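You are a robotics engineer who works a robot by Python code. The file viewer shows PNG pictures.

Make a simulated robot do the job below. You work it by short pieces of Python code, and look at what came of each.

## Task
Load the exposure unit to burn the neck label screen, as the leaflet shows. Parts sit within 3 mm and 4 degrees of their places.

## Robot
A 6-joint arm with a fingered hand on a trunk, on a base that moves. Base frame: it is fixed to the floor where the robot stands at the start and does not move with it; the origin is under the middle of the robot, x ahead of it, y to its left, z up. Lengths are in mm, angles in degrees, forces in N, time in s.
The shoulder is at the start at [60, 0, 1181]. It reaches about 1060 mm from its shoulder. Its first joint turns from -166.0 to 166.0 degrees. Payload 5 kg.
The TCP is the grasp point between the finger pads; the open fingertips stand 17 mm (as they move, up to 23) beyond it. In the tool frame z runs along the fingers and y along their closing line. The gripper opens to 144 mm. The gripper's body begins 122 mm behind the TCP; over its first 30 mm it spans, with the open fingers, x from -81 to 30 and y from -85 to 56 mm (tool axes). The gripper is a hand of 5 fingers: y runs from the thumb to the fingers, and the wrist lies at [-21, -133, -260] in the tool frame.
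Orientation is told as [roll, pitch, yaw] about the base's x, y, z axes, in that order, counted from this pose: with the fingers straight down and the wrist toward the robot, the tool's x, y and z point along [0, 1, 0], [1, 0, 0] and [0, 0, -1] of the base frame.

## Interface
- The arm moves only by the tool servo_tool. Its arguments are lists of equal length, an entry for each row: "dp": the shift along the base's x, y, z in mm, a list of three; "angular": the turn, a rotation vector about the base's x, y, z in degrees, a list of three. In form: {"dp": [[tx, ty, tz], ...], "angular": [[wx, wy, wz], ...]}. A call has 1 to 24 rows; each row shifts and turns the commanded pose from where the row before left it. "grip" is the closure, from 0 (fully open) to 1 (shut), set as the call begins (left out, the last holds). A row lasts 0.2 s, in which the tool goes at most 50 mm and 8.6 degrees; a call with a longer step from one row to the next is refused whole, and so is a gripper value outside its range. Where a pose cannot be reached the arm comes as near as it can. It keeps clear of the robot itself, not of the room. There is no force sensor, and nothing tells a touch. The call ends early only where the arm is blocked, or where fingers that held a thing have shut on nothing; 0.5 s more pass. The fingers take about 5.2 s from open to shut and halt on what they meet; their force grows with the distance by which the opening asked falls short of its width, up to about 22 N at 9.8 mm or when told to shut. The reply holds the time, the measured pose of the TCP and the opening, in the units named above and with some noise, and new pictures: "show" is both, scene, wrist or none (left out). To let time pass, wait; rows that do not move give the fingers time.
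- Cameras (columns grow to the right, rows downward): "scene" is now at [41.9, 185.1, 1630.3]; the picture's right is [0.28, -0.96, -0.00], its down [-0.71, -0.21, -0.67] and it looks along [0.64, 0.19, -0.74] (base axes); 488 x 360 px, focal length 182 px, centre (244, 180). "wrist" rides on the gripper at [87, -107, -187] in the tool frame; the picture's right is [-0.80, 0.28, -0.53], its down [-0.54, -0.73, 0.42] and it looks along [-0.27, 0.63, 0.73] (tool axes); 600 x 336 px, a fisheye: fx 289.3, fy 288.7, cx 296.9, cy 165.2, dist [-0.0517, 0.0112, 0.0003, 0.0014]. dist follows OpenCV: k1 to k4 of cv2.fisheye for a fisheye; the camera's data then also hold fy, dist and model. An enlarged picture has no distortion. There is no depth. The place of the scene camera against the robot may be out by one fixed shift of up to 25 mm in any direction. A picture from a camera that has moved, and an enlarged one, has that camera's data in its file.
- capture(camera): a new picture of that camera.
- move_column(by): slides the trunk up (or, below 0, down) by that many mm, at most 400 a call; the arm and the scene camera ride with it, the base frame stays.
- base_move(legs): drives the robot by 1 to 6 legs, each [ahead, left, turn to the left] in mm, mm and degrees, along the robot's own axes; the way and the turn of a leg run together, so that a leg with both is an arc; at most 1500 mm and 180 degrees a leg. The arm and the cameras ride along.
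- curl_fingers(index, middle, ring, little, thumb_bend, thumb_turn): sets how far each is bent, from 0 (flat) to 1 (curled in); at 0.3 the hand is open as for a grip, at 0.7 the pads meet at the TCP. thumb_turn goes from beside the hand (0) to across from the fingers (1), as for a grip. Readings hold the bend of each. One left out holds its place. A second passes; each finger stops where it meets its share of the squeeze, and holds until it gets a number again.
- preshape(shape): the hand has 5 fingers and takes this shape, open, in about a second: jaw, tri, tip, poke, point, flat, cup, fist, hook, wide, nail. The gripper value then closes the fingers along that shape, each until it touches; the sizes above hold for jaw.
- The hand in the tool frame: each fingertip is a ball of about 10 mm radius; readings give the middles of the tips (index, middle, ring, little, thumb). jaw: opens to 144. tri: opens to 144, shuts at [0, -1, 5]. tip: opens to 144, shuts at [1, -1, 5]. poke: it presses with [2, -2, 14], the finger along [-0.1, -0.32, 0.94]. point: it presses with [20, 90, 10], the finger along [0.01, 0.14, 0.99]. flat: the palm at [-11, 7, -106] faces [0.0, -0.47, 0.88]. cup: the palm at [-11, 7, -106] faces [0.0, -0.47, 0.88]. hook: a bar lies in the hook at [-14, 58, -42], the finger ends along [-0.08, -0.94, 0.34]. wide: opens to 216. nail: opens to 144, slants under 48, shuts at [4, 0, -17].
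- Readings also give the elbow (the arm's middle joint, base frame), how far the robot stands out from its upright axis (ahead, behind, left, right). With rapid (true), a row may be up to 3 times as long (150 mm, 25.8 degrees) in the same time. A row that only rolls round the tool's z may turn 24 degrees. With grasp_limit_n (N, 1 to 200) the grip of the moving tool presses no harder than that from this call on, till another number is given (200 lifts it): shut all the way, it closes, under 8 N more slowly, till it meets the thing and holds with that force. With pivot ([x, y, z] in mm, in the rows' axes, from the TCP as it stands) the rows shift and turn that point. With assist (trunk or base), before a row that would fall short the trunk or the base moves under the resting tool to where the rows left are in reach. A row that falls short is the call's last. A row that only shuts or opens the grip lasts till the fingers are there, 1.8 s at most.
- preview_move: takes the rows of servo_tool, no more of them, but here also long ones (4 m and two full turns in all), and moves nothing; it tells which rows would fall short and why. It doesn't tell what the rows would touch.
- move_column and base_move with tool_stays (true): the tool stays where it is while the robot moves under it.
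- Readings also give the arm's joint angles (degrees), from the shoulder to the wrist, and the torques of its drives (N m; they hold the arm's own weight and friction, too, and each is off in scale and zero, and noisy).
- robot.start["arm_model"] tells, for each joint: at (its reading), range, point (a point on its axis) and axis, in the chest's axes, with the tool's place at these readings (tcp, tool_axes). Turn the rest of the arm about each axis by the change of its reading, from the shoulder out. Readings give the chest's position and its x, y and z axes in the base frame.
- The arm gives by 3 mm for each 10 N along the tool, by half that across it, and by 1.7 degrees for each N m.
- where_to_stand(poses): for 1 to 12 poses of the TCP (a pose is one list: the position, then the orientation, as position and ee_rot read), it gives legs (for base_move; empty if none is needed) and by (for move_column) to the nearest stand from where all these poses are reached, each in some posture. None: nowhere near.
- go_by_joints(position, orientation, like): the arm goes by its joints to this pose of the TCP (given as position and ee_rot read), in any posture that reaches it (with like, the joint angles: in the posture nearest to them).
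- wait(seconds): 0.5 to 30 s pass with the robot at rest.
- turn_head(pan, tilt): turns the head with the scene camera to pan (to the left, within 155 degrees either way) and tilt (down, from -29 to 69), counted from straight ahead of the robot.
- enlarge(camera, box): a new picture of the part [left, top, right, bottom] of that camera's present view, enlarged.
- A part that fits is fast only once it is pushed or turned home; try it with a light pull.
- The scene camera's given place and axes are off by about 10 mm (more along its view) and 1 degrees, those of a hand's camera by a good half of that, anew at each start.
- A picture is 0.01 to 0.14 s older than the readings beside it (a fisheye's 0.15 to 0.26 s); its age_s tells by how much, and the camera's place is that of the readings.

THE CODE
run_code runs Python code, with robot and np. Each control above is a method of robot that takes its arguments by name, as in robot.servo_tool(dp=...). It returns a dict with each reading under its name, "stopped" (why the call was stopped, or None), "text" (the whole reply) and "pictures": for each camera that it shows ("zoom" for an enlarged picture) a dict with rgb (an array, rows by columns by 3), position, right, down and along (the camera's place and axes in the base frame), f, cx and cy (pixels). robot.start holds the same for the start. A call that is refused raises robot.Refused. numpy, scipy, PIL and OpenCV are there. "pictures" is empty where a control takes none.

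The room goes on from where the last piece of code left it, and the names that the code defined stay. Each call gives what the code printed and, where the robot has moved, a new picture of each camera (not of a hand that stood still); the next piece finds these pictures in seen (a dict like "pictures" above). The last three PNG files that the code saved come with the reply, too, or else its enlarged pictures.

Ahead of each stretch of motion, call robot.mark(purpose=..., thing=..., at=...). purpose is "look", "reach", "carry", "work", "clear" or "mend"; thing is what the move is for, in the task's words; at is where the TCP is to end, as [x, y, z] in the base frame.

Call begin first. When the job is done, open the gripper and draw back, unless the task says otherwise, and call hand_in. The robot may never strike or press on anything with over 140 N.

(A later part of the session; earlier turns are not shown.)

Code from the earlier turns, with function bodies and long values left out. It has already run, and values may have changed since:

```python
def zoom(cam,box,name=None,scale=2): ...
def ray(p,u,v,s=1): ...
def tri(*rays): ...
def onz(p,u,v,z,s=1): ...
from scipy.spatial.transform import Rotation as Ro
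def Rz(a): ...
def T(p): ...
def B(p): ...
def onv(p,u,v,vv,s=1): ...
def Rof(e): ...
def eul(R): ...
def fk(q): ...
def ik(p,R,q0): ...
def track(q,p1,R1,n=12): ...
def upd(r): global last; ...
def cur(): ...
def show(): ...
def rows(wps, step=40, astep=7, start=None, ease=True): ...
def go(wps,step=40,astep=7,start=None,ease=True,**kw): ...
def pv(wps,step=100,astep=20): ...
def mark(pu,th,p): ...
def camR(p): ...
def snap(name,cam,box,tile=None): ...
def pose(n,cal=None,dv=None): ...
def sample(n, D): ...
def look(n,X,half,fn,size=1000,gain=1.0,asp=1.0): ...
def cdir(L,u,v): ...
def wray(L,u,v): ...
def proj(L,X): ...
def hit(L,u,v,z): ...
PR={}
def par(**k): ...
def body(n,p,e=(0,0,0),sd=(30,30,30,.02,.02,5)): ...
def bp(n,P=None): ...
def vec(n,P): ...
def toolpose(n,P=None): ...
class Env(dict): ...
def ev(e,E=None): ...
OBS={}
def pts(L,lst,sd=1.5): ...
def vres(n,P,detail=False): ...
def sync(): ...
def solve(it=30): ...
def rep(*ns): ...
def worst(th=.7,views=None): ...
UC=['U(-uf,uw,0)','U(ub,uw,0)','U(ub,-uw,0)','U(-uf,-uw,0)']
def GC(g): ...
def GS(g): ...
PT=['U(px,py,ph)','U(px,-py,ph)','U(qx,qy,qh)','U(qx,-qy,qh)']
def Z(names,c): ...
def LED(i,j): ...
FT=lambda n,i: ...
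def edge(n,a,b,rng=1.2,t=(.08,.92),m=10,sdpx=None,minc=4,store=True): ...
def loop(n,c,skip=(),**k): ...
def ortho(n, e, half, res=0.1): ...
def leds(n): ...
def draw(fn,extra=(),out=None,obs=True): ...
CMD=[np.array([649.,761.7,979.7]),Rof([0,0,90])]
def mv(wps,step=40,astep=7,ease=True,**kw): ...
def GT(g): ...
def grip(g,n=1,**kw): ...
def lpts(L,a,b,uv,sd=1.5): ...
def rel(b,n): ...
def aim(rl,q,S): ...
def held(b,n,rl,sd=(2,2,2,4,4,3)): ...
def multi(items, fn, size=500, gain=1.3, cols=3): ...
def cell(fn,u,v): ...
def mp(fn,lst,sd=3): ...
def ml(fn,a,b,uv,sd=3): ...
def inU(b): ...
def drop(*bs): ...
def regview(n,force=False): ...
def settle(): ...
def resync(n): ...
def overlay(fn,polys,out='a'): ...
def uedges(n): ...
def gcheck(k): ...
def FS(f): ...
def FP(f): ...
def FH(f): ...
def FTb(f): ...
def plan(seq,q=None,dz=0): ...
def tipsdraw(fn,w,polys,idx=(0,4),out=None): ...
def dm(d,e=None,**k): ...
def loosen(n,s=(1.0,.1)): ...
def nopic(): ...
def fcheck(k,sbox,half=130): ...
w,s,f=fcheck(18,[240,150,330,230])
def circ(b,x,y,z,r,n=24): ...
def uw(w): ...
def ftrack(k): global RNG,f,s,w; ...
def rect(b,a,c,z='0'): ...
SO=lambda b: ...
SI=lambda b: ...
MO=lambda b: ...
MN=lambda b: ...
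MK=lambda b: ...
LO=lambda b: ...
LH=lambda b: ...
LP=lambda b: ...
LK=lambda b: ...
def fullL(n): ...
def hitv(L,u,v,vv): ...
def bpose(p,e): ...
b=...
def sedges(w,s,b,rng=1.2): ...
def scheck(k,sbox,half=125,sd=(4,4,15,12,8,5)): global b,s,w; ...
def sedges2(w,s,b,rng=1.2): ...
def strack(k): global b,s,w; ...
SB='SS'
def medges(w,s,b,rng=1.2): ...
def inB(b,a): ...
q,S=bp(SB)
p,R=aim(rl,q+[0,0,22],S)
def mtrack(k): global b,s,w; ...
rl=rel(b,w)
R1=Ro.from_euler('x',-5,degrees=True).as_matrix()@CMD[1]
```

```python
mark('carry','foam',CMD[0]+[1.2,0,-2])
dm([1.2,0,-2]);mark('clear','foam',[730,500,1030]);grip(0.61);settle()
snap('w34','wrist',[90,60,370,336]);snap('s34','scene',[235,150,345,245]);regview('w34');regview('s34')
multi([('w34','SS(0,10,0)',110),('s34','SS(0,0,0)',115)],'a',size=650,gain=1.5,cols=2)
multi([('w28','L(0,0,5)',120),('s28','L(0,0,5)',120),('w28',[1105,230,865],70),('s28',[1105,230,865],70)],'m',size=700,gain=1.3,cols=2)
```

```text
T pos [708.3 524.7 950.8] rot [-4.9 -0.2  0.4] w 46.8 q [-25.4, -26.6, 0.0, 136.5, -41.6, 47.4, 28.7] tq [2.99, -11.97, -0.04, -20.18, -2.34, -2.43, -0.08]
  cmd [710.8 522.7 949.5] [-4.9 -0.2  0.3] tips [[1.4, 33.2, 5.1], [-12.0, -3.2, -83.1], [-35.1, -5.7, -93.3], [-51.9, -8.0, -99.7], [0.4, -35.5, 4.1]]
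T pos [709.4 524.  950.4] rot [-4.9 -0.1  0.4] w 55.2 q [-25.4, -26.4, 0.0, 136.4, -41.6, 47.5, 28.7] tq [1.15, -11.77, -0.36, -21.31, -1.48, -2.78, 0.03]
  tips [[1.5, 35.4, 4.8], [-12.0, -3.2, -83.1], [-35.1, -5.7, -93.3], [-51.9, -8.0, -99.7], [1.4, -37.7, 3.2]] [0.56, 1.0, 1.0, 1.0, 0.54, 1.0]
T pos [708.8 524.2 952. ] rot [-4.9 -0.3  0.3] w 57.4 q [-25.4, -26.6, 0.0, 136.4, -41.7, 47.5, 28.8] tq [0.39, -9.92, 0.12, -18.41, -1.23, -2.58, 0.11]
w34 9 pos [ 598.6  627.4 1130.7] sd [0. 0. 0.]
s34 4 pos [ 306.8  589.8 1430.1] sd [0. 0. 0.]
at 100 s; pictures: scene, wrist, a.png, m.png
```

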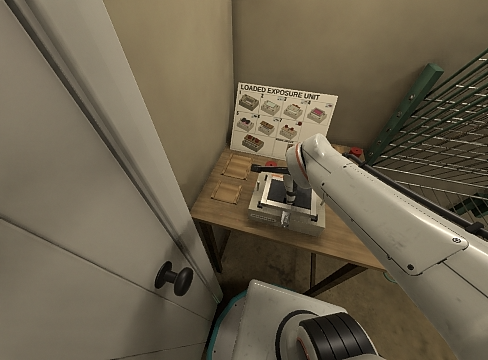

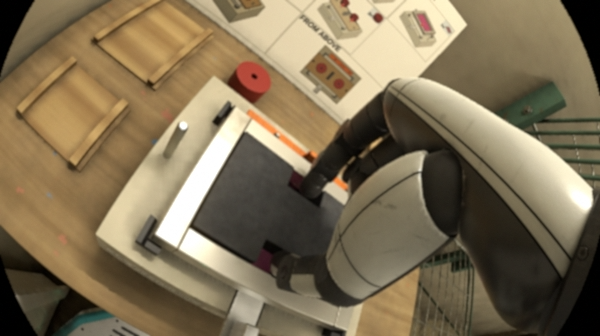

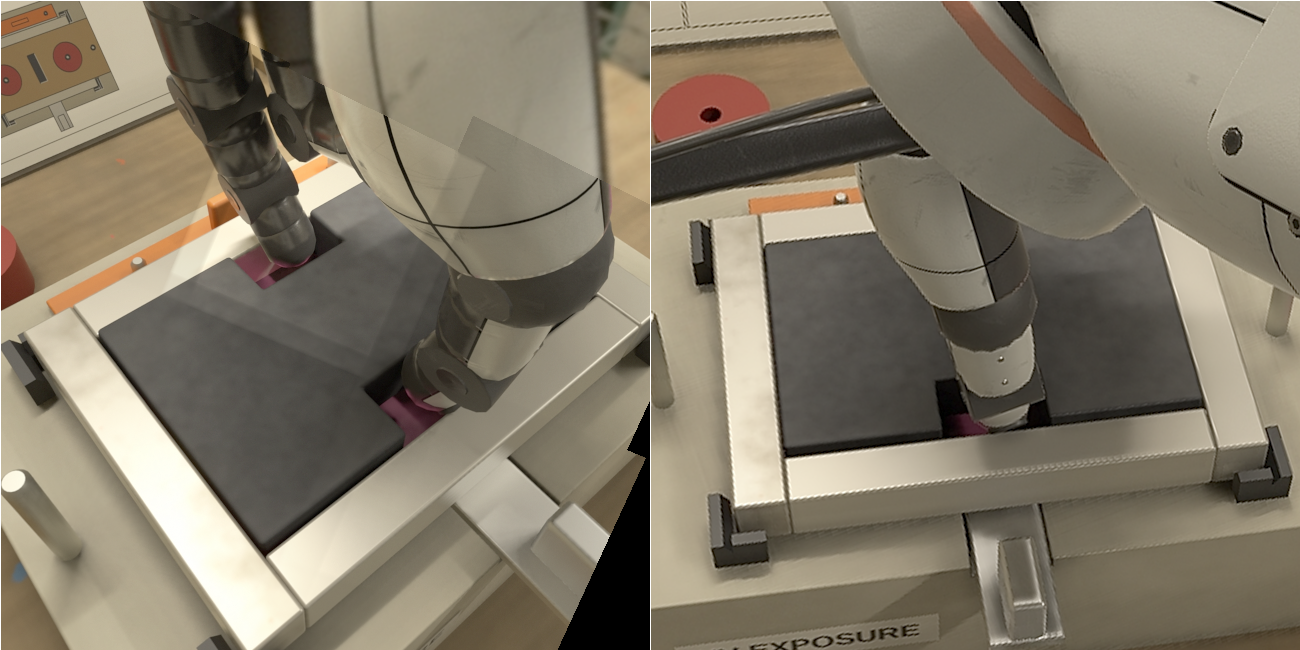

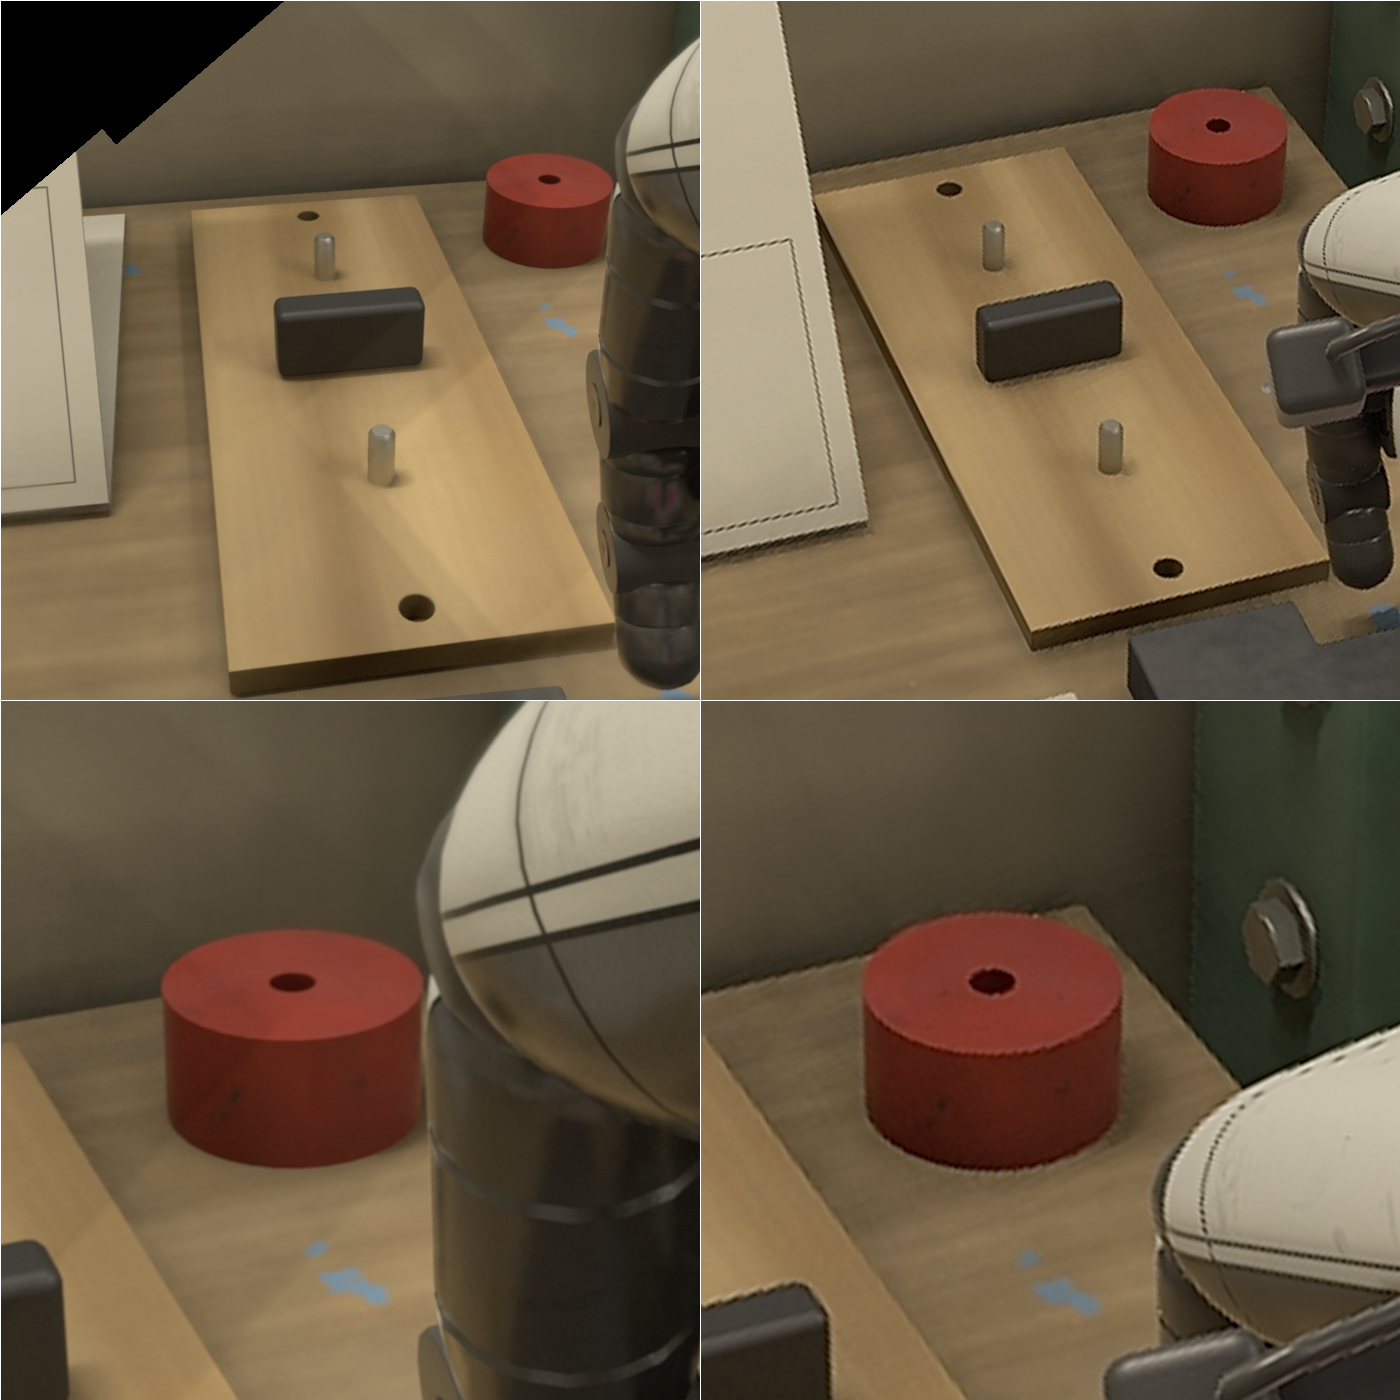

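```python
drop('M33');par(w2x=1100,w2y=240,wh2=878)
mp('m',Z(LO('L'),[(229,673),(191,210),(416,195),(615,622)])+Z(LH('L'),[(417,607),(308,215)])+Z(LP('L'),[(382,428),(324,235)])+Z(LK('L'),[(277,311),(274,297),(418,287),(425,300)])+[('L(-lp,0,0)',381,479),('L(lp,0,0)',325,276)]
 +Z(LO('L'),[(1030,631),(815,190),(1066,147),(1329,560)])+Z(LH('L'),[(1168,568),(949,189)])+Z(LP('L'),[(1111,424),(993,224)])+Z(LK('L'),[(983,323),(975,306),(1114,281),(1123,297)]),1.5)
mp('m',[('W(w2x,w2y,wh2)',292,982),('W(w2x,w2y,wh2)',991,980)],2)
solve(10);rep('L',*'la lb lh lp lph ha hb hh w2x w2y wh2 w1x w1y wh tz'.split());worst(.7,views=['w28','s28'])
PG=ev('L(0.8,0.3,14+5.3)');Rg=Rof([0,-1,PR['L_5']]);print(PG)
resync('w34');mv([(CMD[0]+[0,0,25],None),([740,500,1020],Rg)],step=22)
mark('reach','lid',PG);r=upd(robot.preshape(shape='tri'))
mv([([930,370,990],None),(PG+[-10,0,60],None),(PG+[0,0,28],None)],step=36,grip=0.78,grasp_limit_n=200);settle()
snap('w35','wrist',[130,30,450,336]);snap('s35','scene',[300,120,400,200]);regview('w35');regview('s35');loosen('w35')
look('w35',ev('L(-10,0,15)'),120,'wt',gain=1.4);tipsdraw('wt','w35',[LO('L'),LK('L')],idx=(0,1,4))
q,S=bp('L');print([S.T@(ev(FT('w35',i))-q) for i in(0,1,4)])
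```

```text
cost 613.0 n 3421 9

L [1020.77, 336.86, 859.07, 0.0, 0.0, 0.46] sd [0.82, 0.56, 0.75, 0.02, 0.02, 0.1] la=125.0±0.4 lb=49.6±0.2 lh=112.1±0.4 lp=60.1±0.3 lph=18.2±0.3 ha=4.6±0.3 hb=24.5±0.2 hh=25.8±0.3 w2x=1116.8±3.7 w2y=237.6±1.6 wh2=876.5±2.3 w1x=892.3±1.0 w1y=617.7±0.4 wh=878.1±1.0 tz=850.8±0.6 
w28 [('M(-(ma),mb,0)', 1.1), ('M(mw,-(mn),0)', 1.2), ('L(-la,lb,tz-L_2)', 0.9)]
s28 [('L(la,lb,0)', 2.0), ('L(la,-(lb),0)', 0.8), ('L(ha,hb,hh)', 0.9), ('L(-(ha),-(hb),hh)', 0.8)]
[1021.6  337.2  878.4]
T pos [ 743.3  498.8 1017.9] rot [ 0.1 -1.   0.4] w 57.1 q [-14.2, -26.4, 0.0, 127.3, -25.4, 49.4, 7.5] tq [0.28, -12.81, 0.13, -21.2, -0.7, -3.17, 0.1]
  cmd [ 740.  500. 1020.] [-0.  -1.   0.5] tips [[-0.1, 38.3, 6.6], [-11.4, -5.9, -66.5], [-35.0, -10.1, -77.6], [-52.1, -10.5, -88.6], [0.1, -38.4, 3.9]]
T pos [1023.   335.6  904.7] rot [ 0.2 -1.1  0.7] w 29.6 q [9.6, 22.8, 0.0, 90.7, 4.2, 34.0, -27.7] tq [0.19, -40.93, -0.13, -20.48, 0.73, -2.84, 0.16]
  cmd [1021.6  337.2  906.4] [-0.  -1.   0.5] tips [[11.9, 26.4, 6.0], [-12.0, 26.0, 6.1], [-35.8, -10.1, -78.1], [-52.2, -12.2, -87.2], [0.2, -27.4, 5.0]]
T pos [1023.2  335.6  904.6] rot [ 0.2 -1.   0.6] w 29.7 q [9.6, 22.9, 0.0, 90.7, 4.1, 34.1, -27.7] tq [0.98, -40.56, 0.17, -20.9, 0.58, -2.69, 0.1]
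w35 16 pos [ 912.5  420.6 1090.9] sd [0. 0. 0.]
s35 4 pos [ 309.1  589.3 1430. ] sd [0. 0. 0.]
[array([29.1, 10.5, 40.2]), array([ 28.7, -13.4,  40. ]), array([-24.7,  -1.3,  40.3])]
at 107 s; pictures: scene, wrist, wt.png
```

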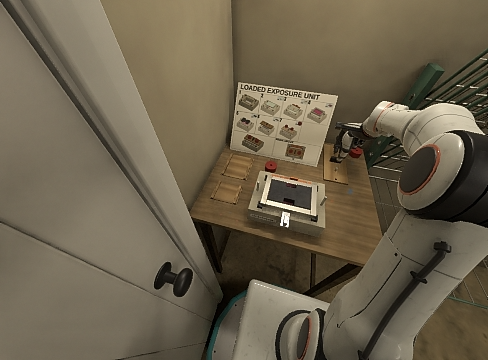

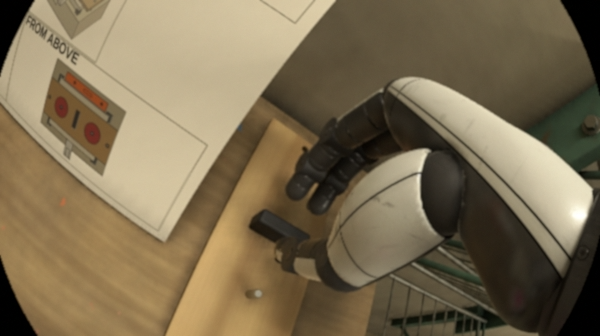

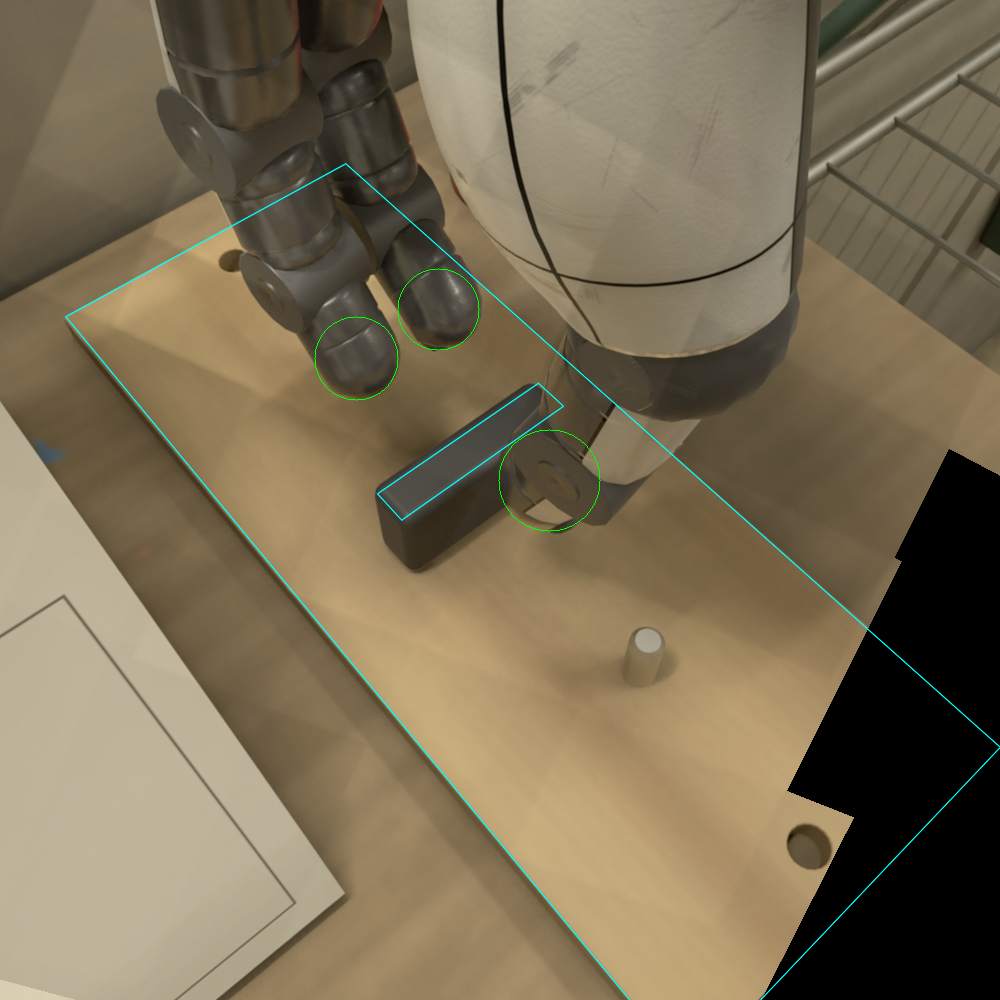

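```python
par(lt=(8,1))
pts('wt',[(LH('L')[0],809,846),(LP('L')[0],648,640),(LO('L')[1],65,317),(LH('L')[1],233,260)])
print(edge('w35',LO('L')[0],LO('L')[1],t=(.15,.95)),edge('w35',LO('L')[1],LO('L')[2],t=(.05,.45)),loop('w28',LO('L')),loop('s28',LO('L')))
solve(8);rep('L',*'la lb lh lp lph'.split());worst(.6,views=['w28','s28','w35'])
q,S=bp('L');tp=[S.T@(ev(FT('w35',i))-q) for i in(0,1,4)];d=-((tp[0]+tp[1])/2+tp[2])/2+[-.5,0,15];print(d)
dm(S@d,step=9);grip(1.0);settle()
snap('w36','wrist',[200,100,350,300]);regview('w36');rl=rel('L','w36');print([S.T@(ev(FT('w36',i))-q) for i in(0,1,4)])
look('w36',ev('L(-10,0,15)'),100,'wt',gain=1.4,size=700);tipsdraw('wt','w36',[LO('L'),LK('L')],idx=(0,1,4))
q,S=bp('U');SL=S@Rz(90);p,R=aim(rl,ev('U(px,0,ph+8+12)'),SL);print(p,eul(R));resync('w36')
WP=[(CMD[0]+[0,0,25],None),([960,335,990],None),([890,350,1025],[0,-1,20]),([770,470,1025],[0,-1,75]),([p[0],p[1],1020],R),(p,R)]
plan([('',a,CMD[1] if c is None else c) for a,c in WP]);
```

```text
10 10 [10, 10, 10, 10] [10, 10, 10, 10]
cost 623.0 n 3533 7

L [1020.81, 337.01, 859.01, 0.0, -0.0, 0.57] sd [0.69, 0.5, 0.67, 0.02, 0.02, 0.09] la=125.0±0.3 lb=49.8±0.1 lh=112.0±0.3 lp=60.1±0.3 lph=18.2±0.3 
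w28 [('M(-(ma),mb,0)', 1.2), ('M(-(mw),mn,0)', 0.7), ('M(mw,-(mn),0)', 1.2), ('L(-la,lb,tz-L_2)', 1.0), ('L(la,-(lb),0)', 0.7), ('L(-lp,0,0)', 0.7)]
s28 [('L(la,lb,0)', 2.3), ('L(la,-(lb),0)', 1.0), ('L(ha,hb,hh)', 0.8), ('L(ha,-(hb),hh)', 0.7), ('L(-(ha),-(hb),hh)', 0.9)]
w35 [('L(la,lb,0)', 0.7)]
[ -2.4   1.9 -25.2]
T pos [1020.3  339.1  878.6] rot [ 0.2 -1.   0.6] w 29.7 q [9.3, 23.9, 0.0, 93.0, 6.2, 30.3, -27.8] tq [1.27, -40.64, 0.16, -20.21, 0.68, -2.79, 0.0]
  cmd [1019.1  339.   881.2] [-0.  -1.   0.5] tips [[11.9, 26.4, 6.0], [-12.0, 26.0, 6.1], [-35.8, -10.1, -78.1], [-52.2, -12.2, -87.2], [0.2, -27.4, 5.0]]
T pos [1020.2  338.7  878.4] rot [ 0.1 -1.   0.6] w 7.3 q [9.3, 23.8, 0.0, 93.0, 6.2, 30.2, -27.7] tq [0.34, -41.33, -0.3, -20.39, 0.59, -2.81, 0.11]
  tips [[12.6, 14.6, 5.4], [-12.0, 15.2, 5.8], [-35.2, -9.6, -85.7], [-51.3, -9.9, -94.0], [0.5, -15.0, 4.1]] [0.67, 0.67, 0.98, 1.0, 0.68, 1.0]
T pos [1020.2  339.   878.4] rot [ 0.1 -1.   0.6] w 7.3 q [9.3, 23.8, 0.0, 93.0, 6.1, 30.2, -27.7] tq [0.67, -41.85, -0.25, -20.63, 0.88, -2.72, 0.1]
w36 6 pos [ 910.   424.6 1064.1] sd [0. 0. 0.]
[array([14.7, 13.9, 14.5]), array([ 15.1, -10.1,  13.8]), array([-15.5,   2.3,  15.4])]
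[ 705.4  526.2 1006. ] [ 0.1 -1.  90.6]
 [  9.4  22.6   0.   91.5   3.9  33.6 -27.2] 0.0 minJ6 30.0 wrist [ 882.7  312.6 1161.2] elbow [ 497.3  376.4 1292.6] cam [ 909.5  424.7 1089. ]
 [ 10.9   9.7   0.   96.2   0.4  43.2 -29.3] 0.0 minJ6 34.0 wrist [ 822.   309.  1247.8] elbow [ 424.2  385.8 1323. ] cam [ 848.9  420.8 1175.6]
 [ 15.8   1.4   0.  101.2  13.3  56.8 -64.1] 0.0 minJ6 44.0 wrist [ 767.1  280.3 1282.8] elbow [ 373.5  391.5 1333.7] cam [ 756.4  394.3 1210.4]
 [  10.    -2.3    0.   105.2   11.9   91.5 -121.1] 0.0 minJ6 59.0 wrist [ 754.5  328.8 1282.8] elbow [ 352.1  400.1 1336. ] cam [ 657.1  386.  1210.4]
 [   2.6   -7.4    0.   111.1    8.9   97.3 -130.3] 0.0 minJ6 92.0 wrist [ 728.3  386.3 1277.8] elbow [ 320.9  404.8 1336.8] cam [ 619.5  415.1 1205.6]
 [   2.6   -7.     0.   112.7   10.    95.2 -130.6] 0.0 minJ6 95.0 wrist [ 728.3  386.3 1263.8] elbow [ 323.2  404.7 1336.8] cam [ 619.5  415.1 1191.6]
at 110 s; pictures: scene, wrist, wt.png
```

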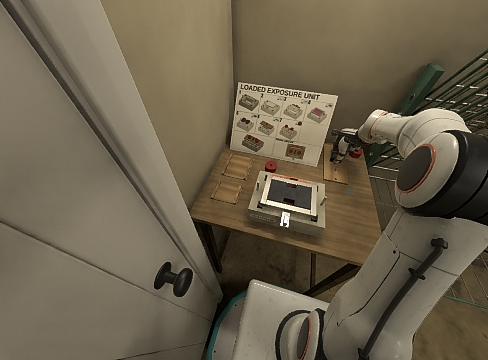

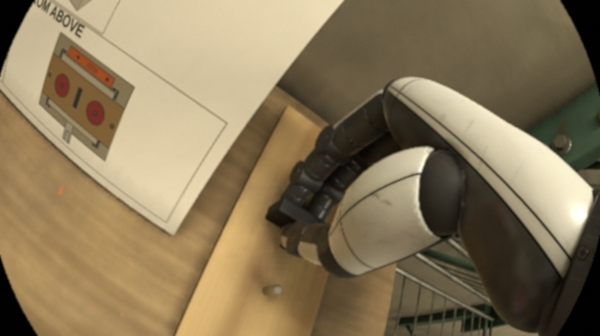

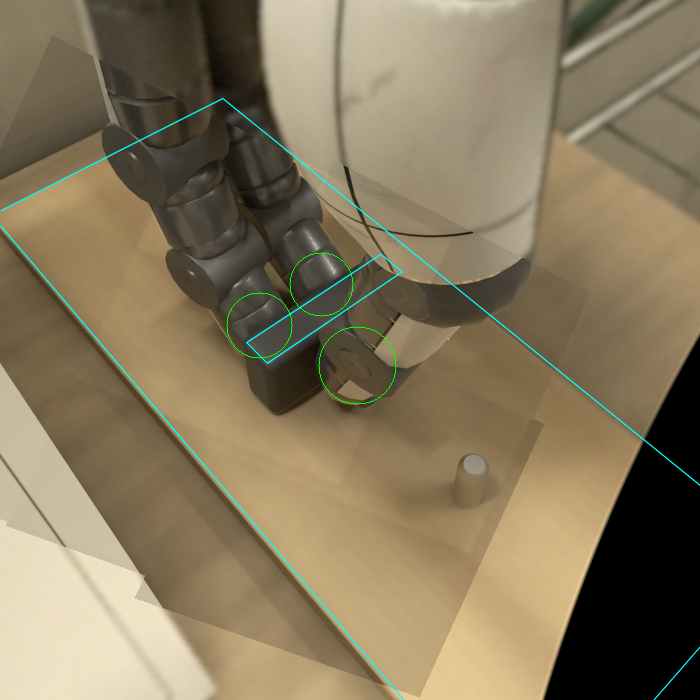

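```python
mark('carry','lid',[705.4,526.2,971])
mv(WP,step=30,astep=7);settle()
def lcheck(k):
    global w,s,b
    w,s,b=f'w{k}',f's{k}',f'L{k}'
    snap(w,'wrist',[130,60,420,336]);snap(s,'scene',[235,145,345,245]);regview(s);held(b,w,rl,(3,3,3,8,8,5));loosen(w)
    look(w,ev(b+'(-20,15,-10)'),160,'wt',gain=1.2);look(s,ev(b+'(0,10,-10)'),150,'st',gain=1.2)
lcheck(37)
```

```text
T pos [ 705.7  526.1 1006.4] rot [-0.1 -1.2 90.5] w 7.7 q [2.4, -7.1, 0.0, 112.8, 10.4, 94.8, -130.6] tq [1.49, -20.33, -0.31, -19.28, 3.34, 2.15, 0.02]
  cmd [ 705.4  526.2 1006. ] [ 0.1 -1.  90.6] tips [[12.0, 14.8, 5.2], [-12.8, 13.3, 5.1], [-35.8, -6.0, -93.0], [-53.1, -8.2, -101.2], [0.3, -14.9, 3.7]]
T pos [ 705.8  526.1 1006.6] rot [ 0.  -1.2 90.5] w 7.7 q [2.4, -7.1, 0.0, 112.8, 10.4, 94.9, -130.6] tq [0.94, -21.06, 0.06, -19.27, 3.36, 2.09, 0.04]
w37 9 pos [ 618.1  415.6 1190.5] sd [0. 0. 0.]
s37 4 pos [ 308.   589.8 1430. ] sd [0. 0. 0.]
at 115 s; pictures: scene, wrist, wt.png, st.png
```

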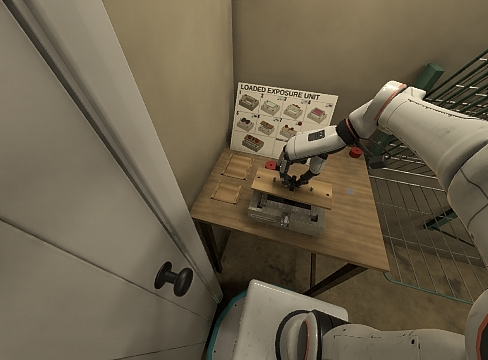

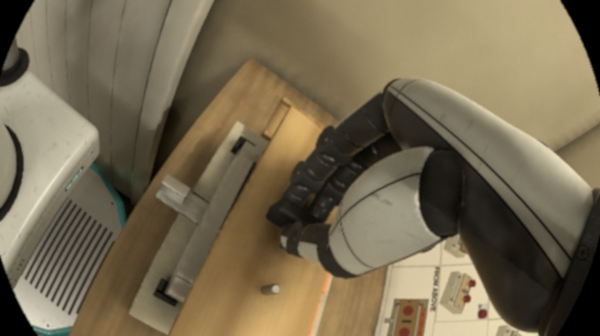

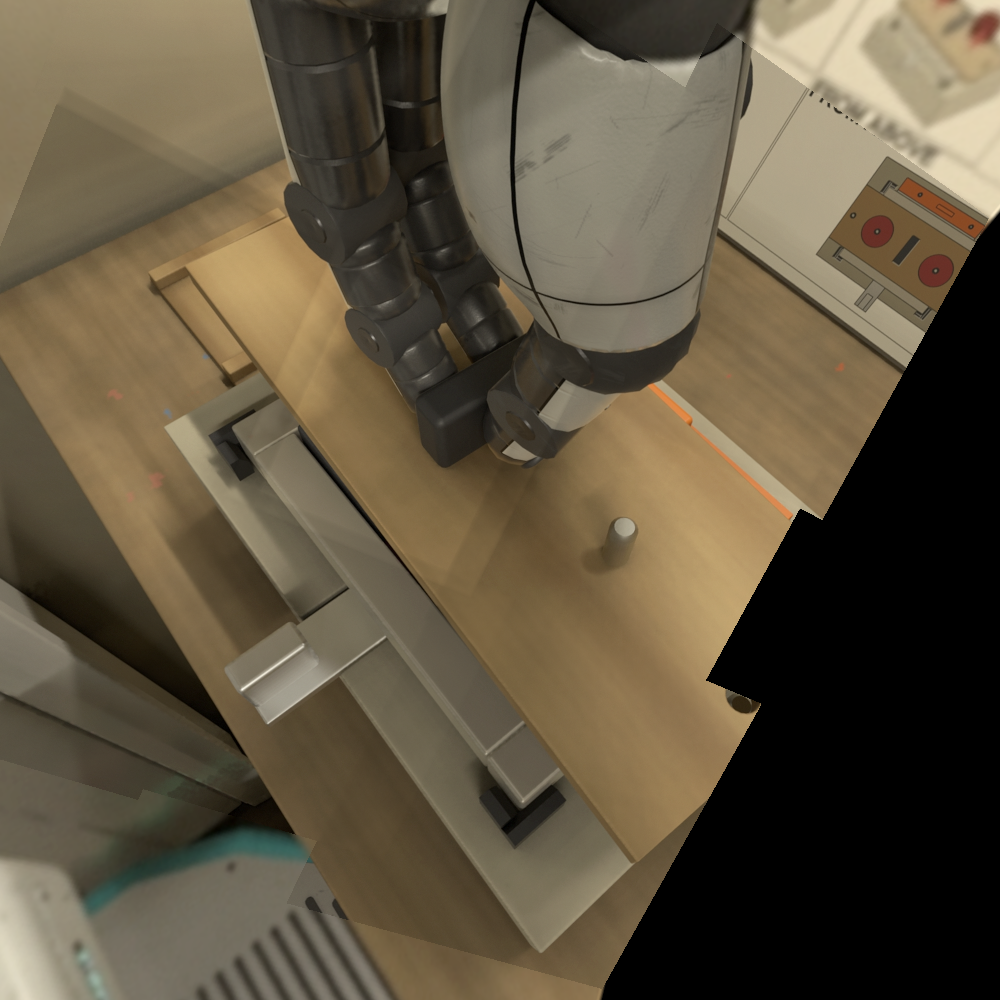

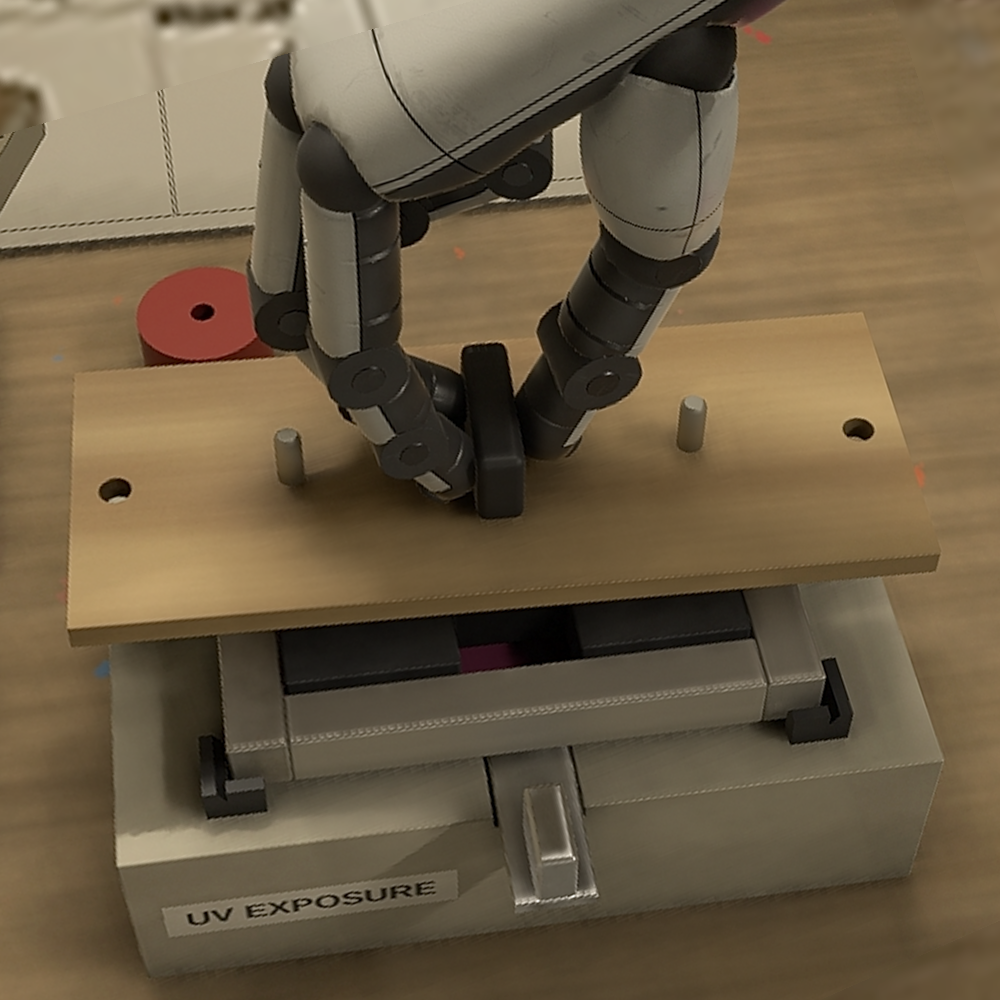

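```python
pts('wt',Z(LO(b),[(638,862),(186,268)])+[(LP(b)[0],624,526),(LH(b)[0],741,698),(UC[0],164,427),(UC[3],541,953)])
pts('st',Z(LO(b),[(941,553),(67,630),(74,373),(864,312)])+Z(LH(b),[(858,429),(115,490)])+Z(LP(b),[(693,401),(287,435)])+[(b+'(-la,lb,-lt)',937,571),(b+'(la,lb,-lt)',71,647)])
def ledges(w,s,b,rng=1.2):
    o=LO(b)
    return [edge(s,o[1],o[2],rng=rng),edge(s,o[3],o[0],rng=rng),edge(s,o[2],o[3],t=(.02,.25),rng=rng),edge(s,o[3],o[2],t=(.02,.24),rng=rng),edge(s,b+'(-la,lb,-lt)',b+'(la,lb,-lt)',rng=rng),
     edge(w,b+'(-la,lb,-lt)',b+'(la,lb,-lt)',t=(.03,.7),rng=min(rng,1.2)),edge(w,o[1],o[2],t=(.05,.4),rng=rng),edge(w,o[0],o[3],t=(.02,.2),rng=rng),edge(w,o[3],o[2],t=(.17,.38),rng=rng),
     edge(w,UC[3],UC[0],t=(.02,.35),rng=rng),edge(w,UC[0],UC[3],t=(.02,.4),rng=rng),edge(w,UC[3],UC[2],t=(.02,.18),rng=rng),edge(s,UC[0],UC[1],t=(.02,.2)),edge(s,UC[3],UC[0],t=(.6,.98)),edge(s,UC[0],UC[3],t=(.6,.98))]
def lrep(): print(inU(b),[ev(x)-ev(y) for x,y in zip([b+'(lh,0,-lt)',b+'(-lh,0,-lt)'],PT[:2])])
solve(10);print(ledges(w,s,b));solve(8);worst(.6,views=[w,s]);rep('lt','lh','px','py','ph');lrep();nopic()
```

```text
cost 630.3 n 3581 8
[10, 8, 10, 10, 10, 7, 10, 10, 8, 10, 9, 10, 10, 10, 10]
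cost 674.4 n 3723 7
w37 [('L37(la,lb,0)', 1.1), ('L37(-lh,0,0)', 0.7), ('U(-uf,-uw,0)', 1.3)]
s37 [('L37(-(la),-(lb),0)', 0.8)]
lt=8.4±0.4 lh=112.0±0.2 px=0.1±0.2 py=111.8±0.2 ph=46.7±0.3 
(array([-0.6,  1.7, 65. ]), array([-0.2, -0.4, 88.2])) [array([ 2.9,  1.9, 10.6]), array([-4.2,  1.5,  9.1])]
at 115 s; pictures: n.png
```

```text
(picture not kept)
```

```python
rl=rel(b,w);p,R=aim(rl,ev('U(px,0,ph+lt+2)'),SL);resync(w)
mv([(p,R)],step=3,astep=.7);settle()
def ltrack(k):
    global w,s,b
    old=b;w,s,b=f'w{k}',f's{k}',f'L{k}'
    snap(w,'wrist',[110,80,380,336]);snap(s,'scene',[235,145,345,245]);regview(s);held(b,w,rl,(2,2,2,3,3,3));loosen(w);drop(old)
    for rng in(3.5,1): ledges(w,s,b,rng);solve(8)
    worst(.6,views=[w,s]);lrep()
    multi([(w,LH(b)[0],14),(s,LH(b)[1],14),(s,LH(b)[0],14)],'m',size=400,gain=1.4)
    overlay('m',[circ('U','px',y,'ph',2.7) for y in('py','-py')]+[circ(b,x,0,0,4.8) for x in('lh','-lh')],'m')
ltrack(38)
```

```text
T pos [706.9 526.  999. ] rot [ 0.4 -0.8 92.2] w 7.5 q [2.4, -5.6, 0.0, 112.1, 9.4, 95.7, -132.4] tq [0.31, -22.48, -0.16, -18.45, 3.35, 2.1, 0.07]
  cmd [706.2 525.9 997.3] [ 0.2 -0.9 92.5] tips [[11.2, 15.3, 6.4], [-11.7, 13.9, 4.8], [-35.8, -6.0, -93.0], [-53.1, -8.2, -101.2], [0.3, -14.9, 3.7]]
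T pos [706.5 526.2 998.9] rot [ 0.4 -0.8 92.2] w 7.5 q [2.4, -5.7, 0.0, 112.2, 9.5, 95.6, -132.3] tq [0.95, -21.94, 0.18, -18.7, 3.21, 2.18, 0.1]
w38 9 pos [ 624.9  411.4 1186.7] sd [0. 0. 0.]
s38 4 pos [ 308.   589.8 1430. ] sd [0. 0. 0.]
cost 738.9 n 3746 8
cost 711.1 n 3746 7
w38 []
s38 []
(array([ 1. , -1.1, 58.6]), array([-1.1,  0.8, 89.4])) [array([ 2.1, -0.8,  3.4]), array([-0. , -1.5,  6.4])]
at 117 s; pictures: scene, wrist, m.png
```

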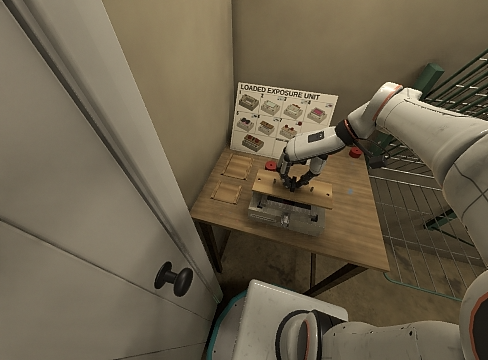

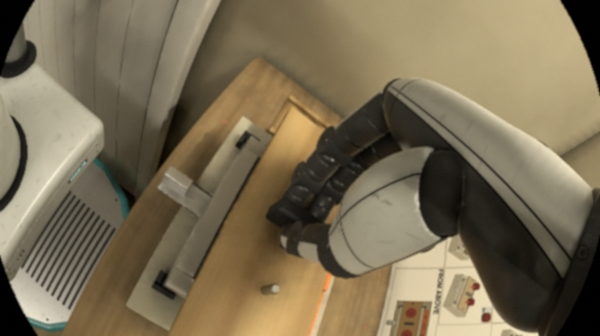

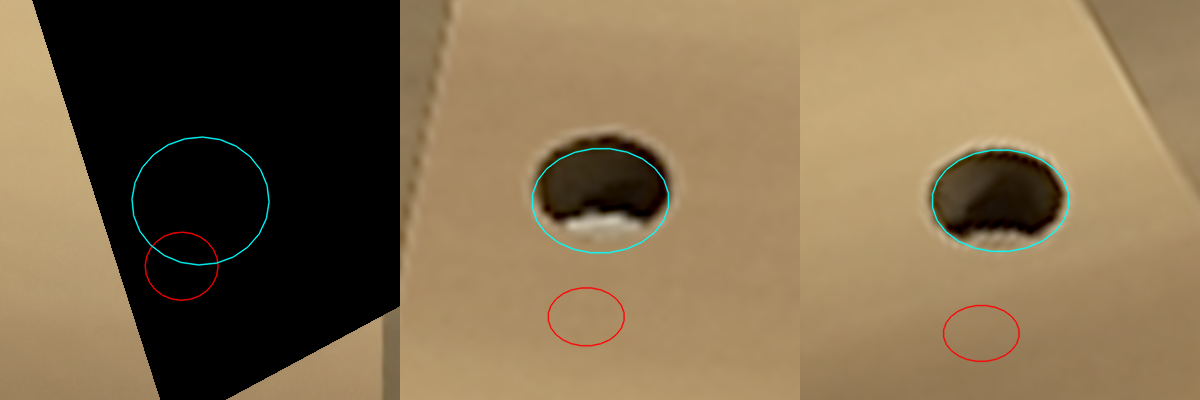

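```python
def lsheet():
    o=LO(b)
    multi([(w,o[0],10),(w,o[1],14),(w,LP(b)[0],10),(w,UC[3],12),(s,o[0],14),(s,o[1],14),(s,o[2],14),(s,o[3],14),(s,LH(b)[1],14),(s,LH(b)[0],14),(s,LP(b)[0],14),(w,UC[0],14)],'m',size=350,gain=1.3,cols=4)
    overlay('m',[LO(b),rect(b,'la','lb','-lt'),UC]+[circ(b,x,0,0,4.8) for x in('lh','-lh')]+[circ(b,'-lp',0,'lph',2.6)],'a')
lsheet();rep('lt','la','lb','lh','lp','lph')
```

```text
lt=7.0±0.6 la=125.1±0.2 lb=50.0±0.1 lh=112.2±0.3 lp=60.1±0.3 lph=18.3±0.3
at 117 s; pictures: m.png, a.png
```

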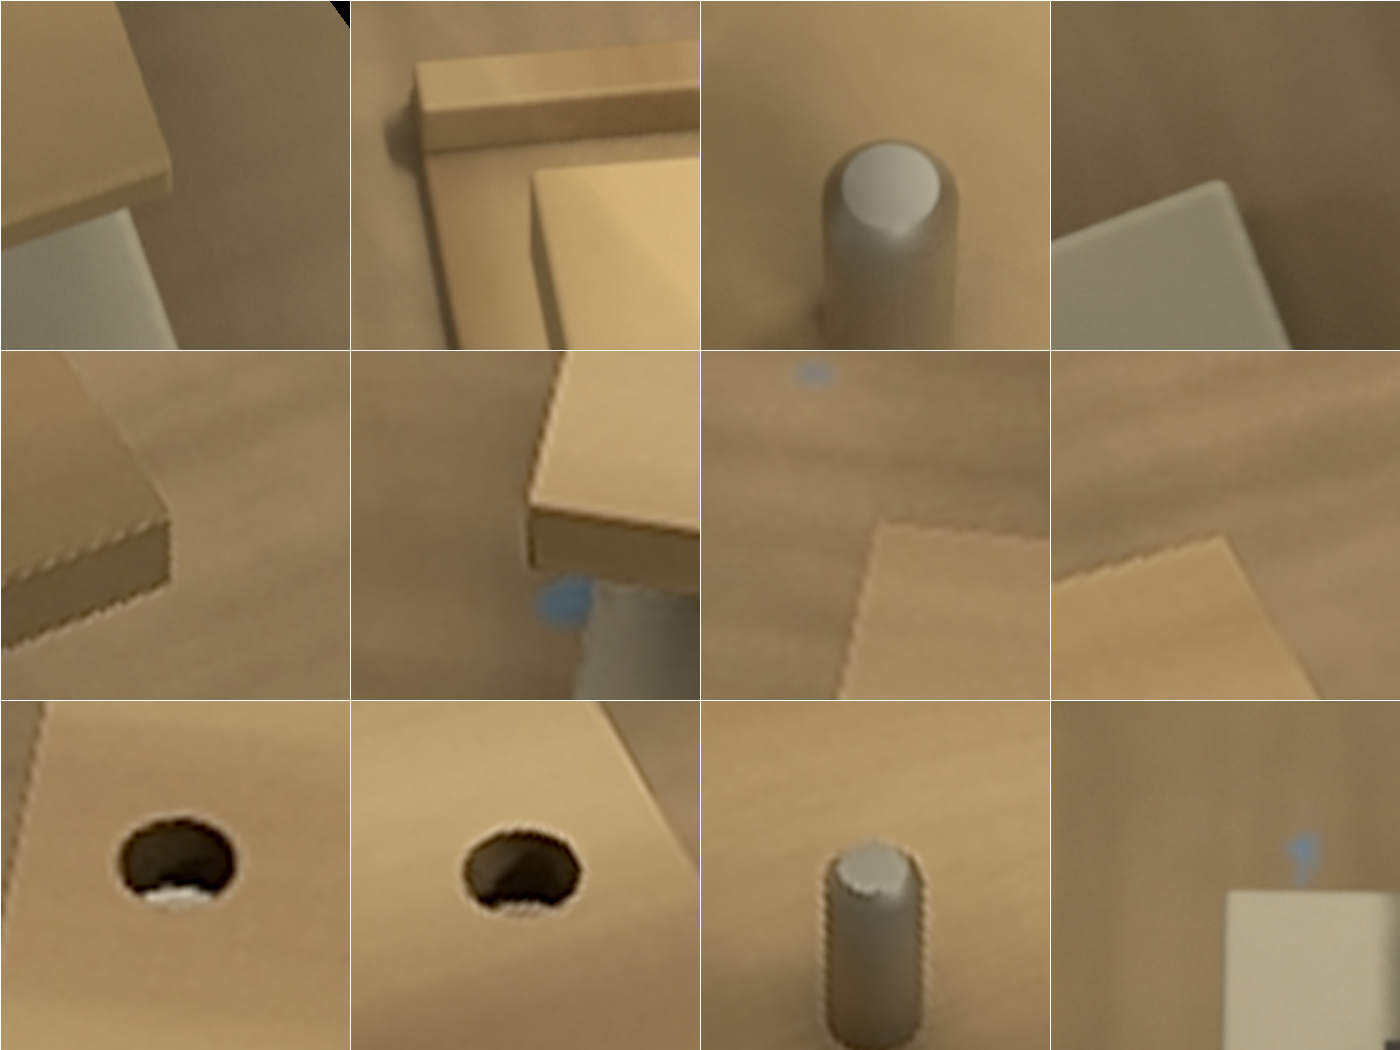

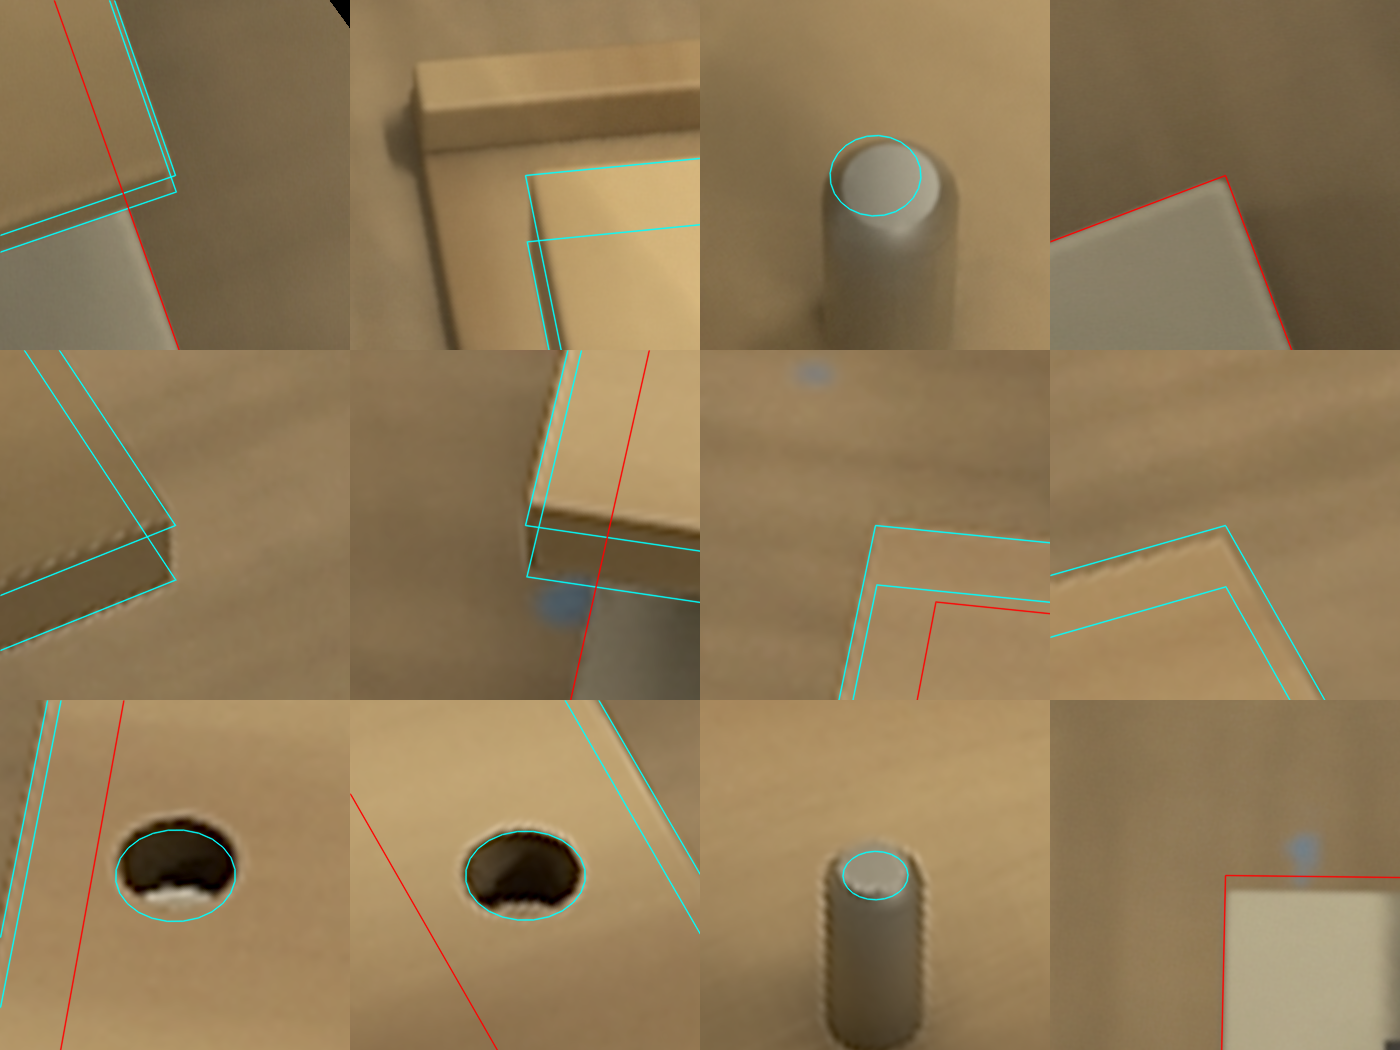

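```python
for n in (w,s):
    for k in list(OBS[n]):
        if not isinstance(k,str) and k[0].startswith(b): del OBS[n][k]
par(lt=(8,.3));o=LO(b);ob=rect(b,'la','lb','-lt')
mp('m',[(o[0],170,164),(ob[0],173,191),(o[1],532,171),(LP(b)[0],891,186),(UC[3],1226,178),(UC[0],1227,891),(o[0],172,517),(ob[0],171,581),(o[1],528,502),(ob[1],531,566),(o[2],877,518),(o[3],1226,533),(LH(b)[1],177,863),(LH(b)[0],523,872),(LP(b)[0],873,869)],2)
solve(10);print(ledges(w,s,b,.6),edge(w,UC[0],UC[1],t=(.02,.2)));solve(10);worst(.35,views=[w,s]);lrep();rep('lt','la','lb','lh','lp','lph','d'+w);nopic()
```

```text
cost 667.6 n 3703 10
[10, 9, 10, 10, 10, 10, 10, 10, 10, 10, 10, 10, 10, 10, 10] 10
cost 682.1 n 3802 6
w38 []
s38 [('L38(-(la),-(lb),0)', 0.4)]
(array([ 1.3, -1.1, 59.2]), array([ 0.1,  0.3, 89.6])) [array([ 2. , -0.8,  3.5]), array([ 0.3, -1.4,  4.6])]
lt=8.4±0.2 la=124.9±0.1 lb=49.8±0.1 lh=112.1±0.2 lp=60.0±0.1 lph=18.2±0.2 
dw38 [0.09, 0.52, -1.21, -0.08, -0.01, 0.1] sd [0.41, 0.36, 0.34, 0.06, 0.08, 0.04]
at 117 s; pictures: n.png
```

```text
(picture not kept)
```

```python
rl=rel(b,w);dm([-1.2,1.1,-3.2],[0.2,0,.4],step=2);settle()
def lsnap(k):
    global w,s,b
    w,s,b=f'w{k}',f's{k}',f'L{k}'
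    snap(w,'wrist',[110,80,380,336]);snap(s,'scene',[235,145,345,245]);regview(s);held(b,w,rl,(2,2,2,3,3,3));loosen(w)
    o=LO(b)
    multi([(w,o[0],10),(w,o[1],14),(w,LP(b)[0],10),(w,UC[3],12),(s,o[0],14),(s,o[1],14),(s,o[2],14),(s,o[3],14),(s,LH(b)[1],14),(s,LH(b)[0],14),(s,LP(b)[0],14),(w,UC[0],14)],'m',size=350,gain=1.3,cols=4)
lsnap(39)
```

```text
T pos [705.6 525.5 996. ] rot [ 0.3 -0.7 92.7] w 7.5 q [2.2, -5.5, 0.0, 112.4, 9.5, 95.5, -132.8] tq [0.6, -22.9, -0.3, -18.47, 3.32, 2.04, 0.16]
  cmd [705.  527.  994.1] [ 0.2 -1.1 92.9] tips [[11.2, 15.3, 6.4], [-11.7, 13.9, 4.8], [-35.8, -6.0, -93.0], [-53.1, -8.2, -101.2], [0.3, -14.9, 3.7]]
T pos [705.6 525.5 996.2] rot [ 0.3 -0.7 92.7] w 7.5 q [2.2, -5.5, 0.0, 112.4, 9.5, 95.5, -132.8] tq [0.75, -22.25, 0.47, -18.65, 3.23, 2.19, 0.08]
w39 9 pos [ 624.8  412.2 1183.6] sd [0. 0. 0.]
s39 4 pos [ 308.   589.8 1430. ] sd [0. 0. 0.]
at 118 s; pictures: scene, wrist, m.png
```

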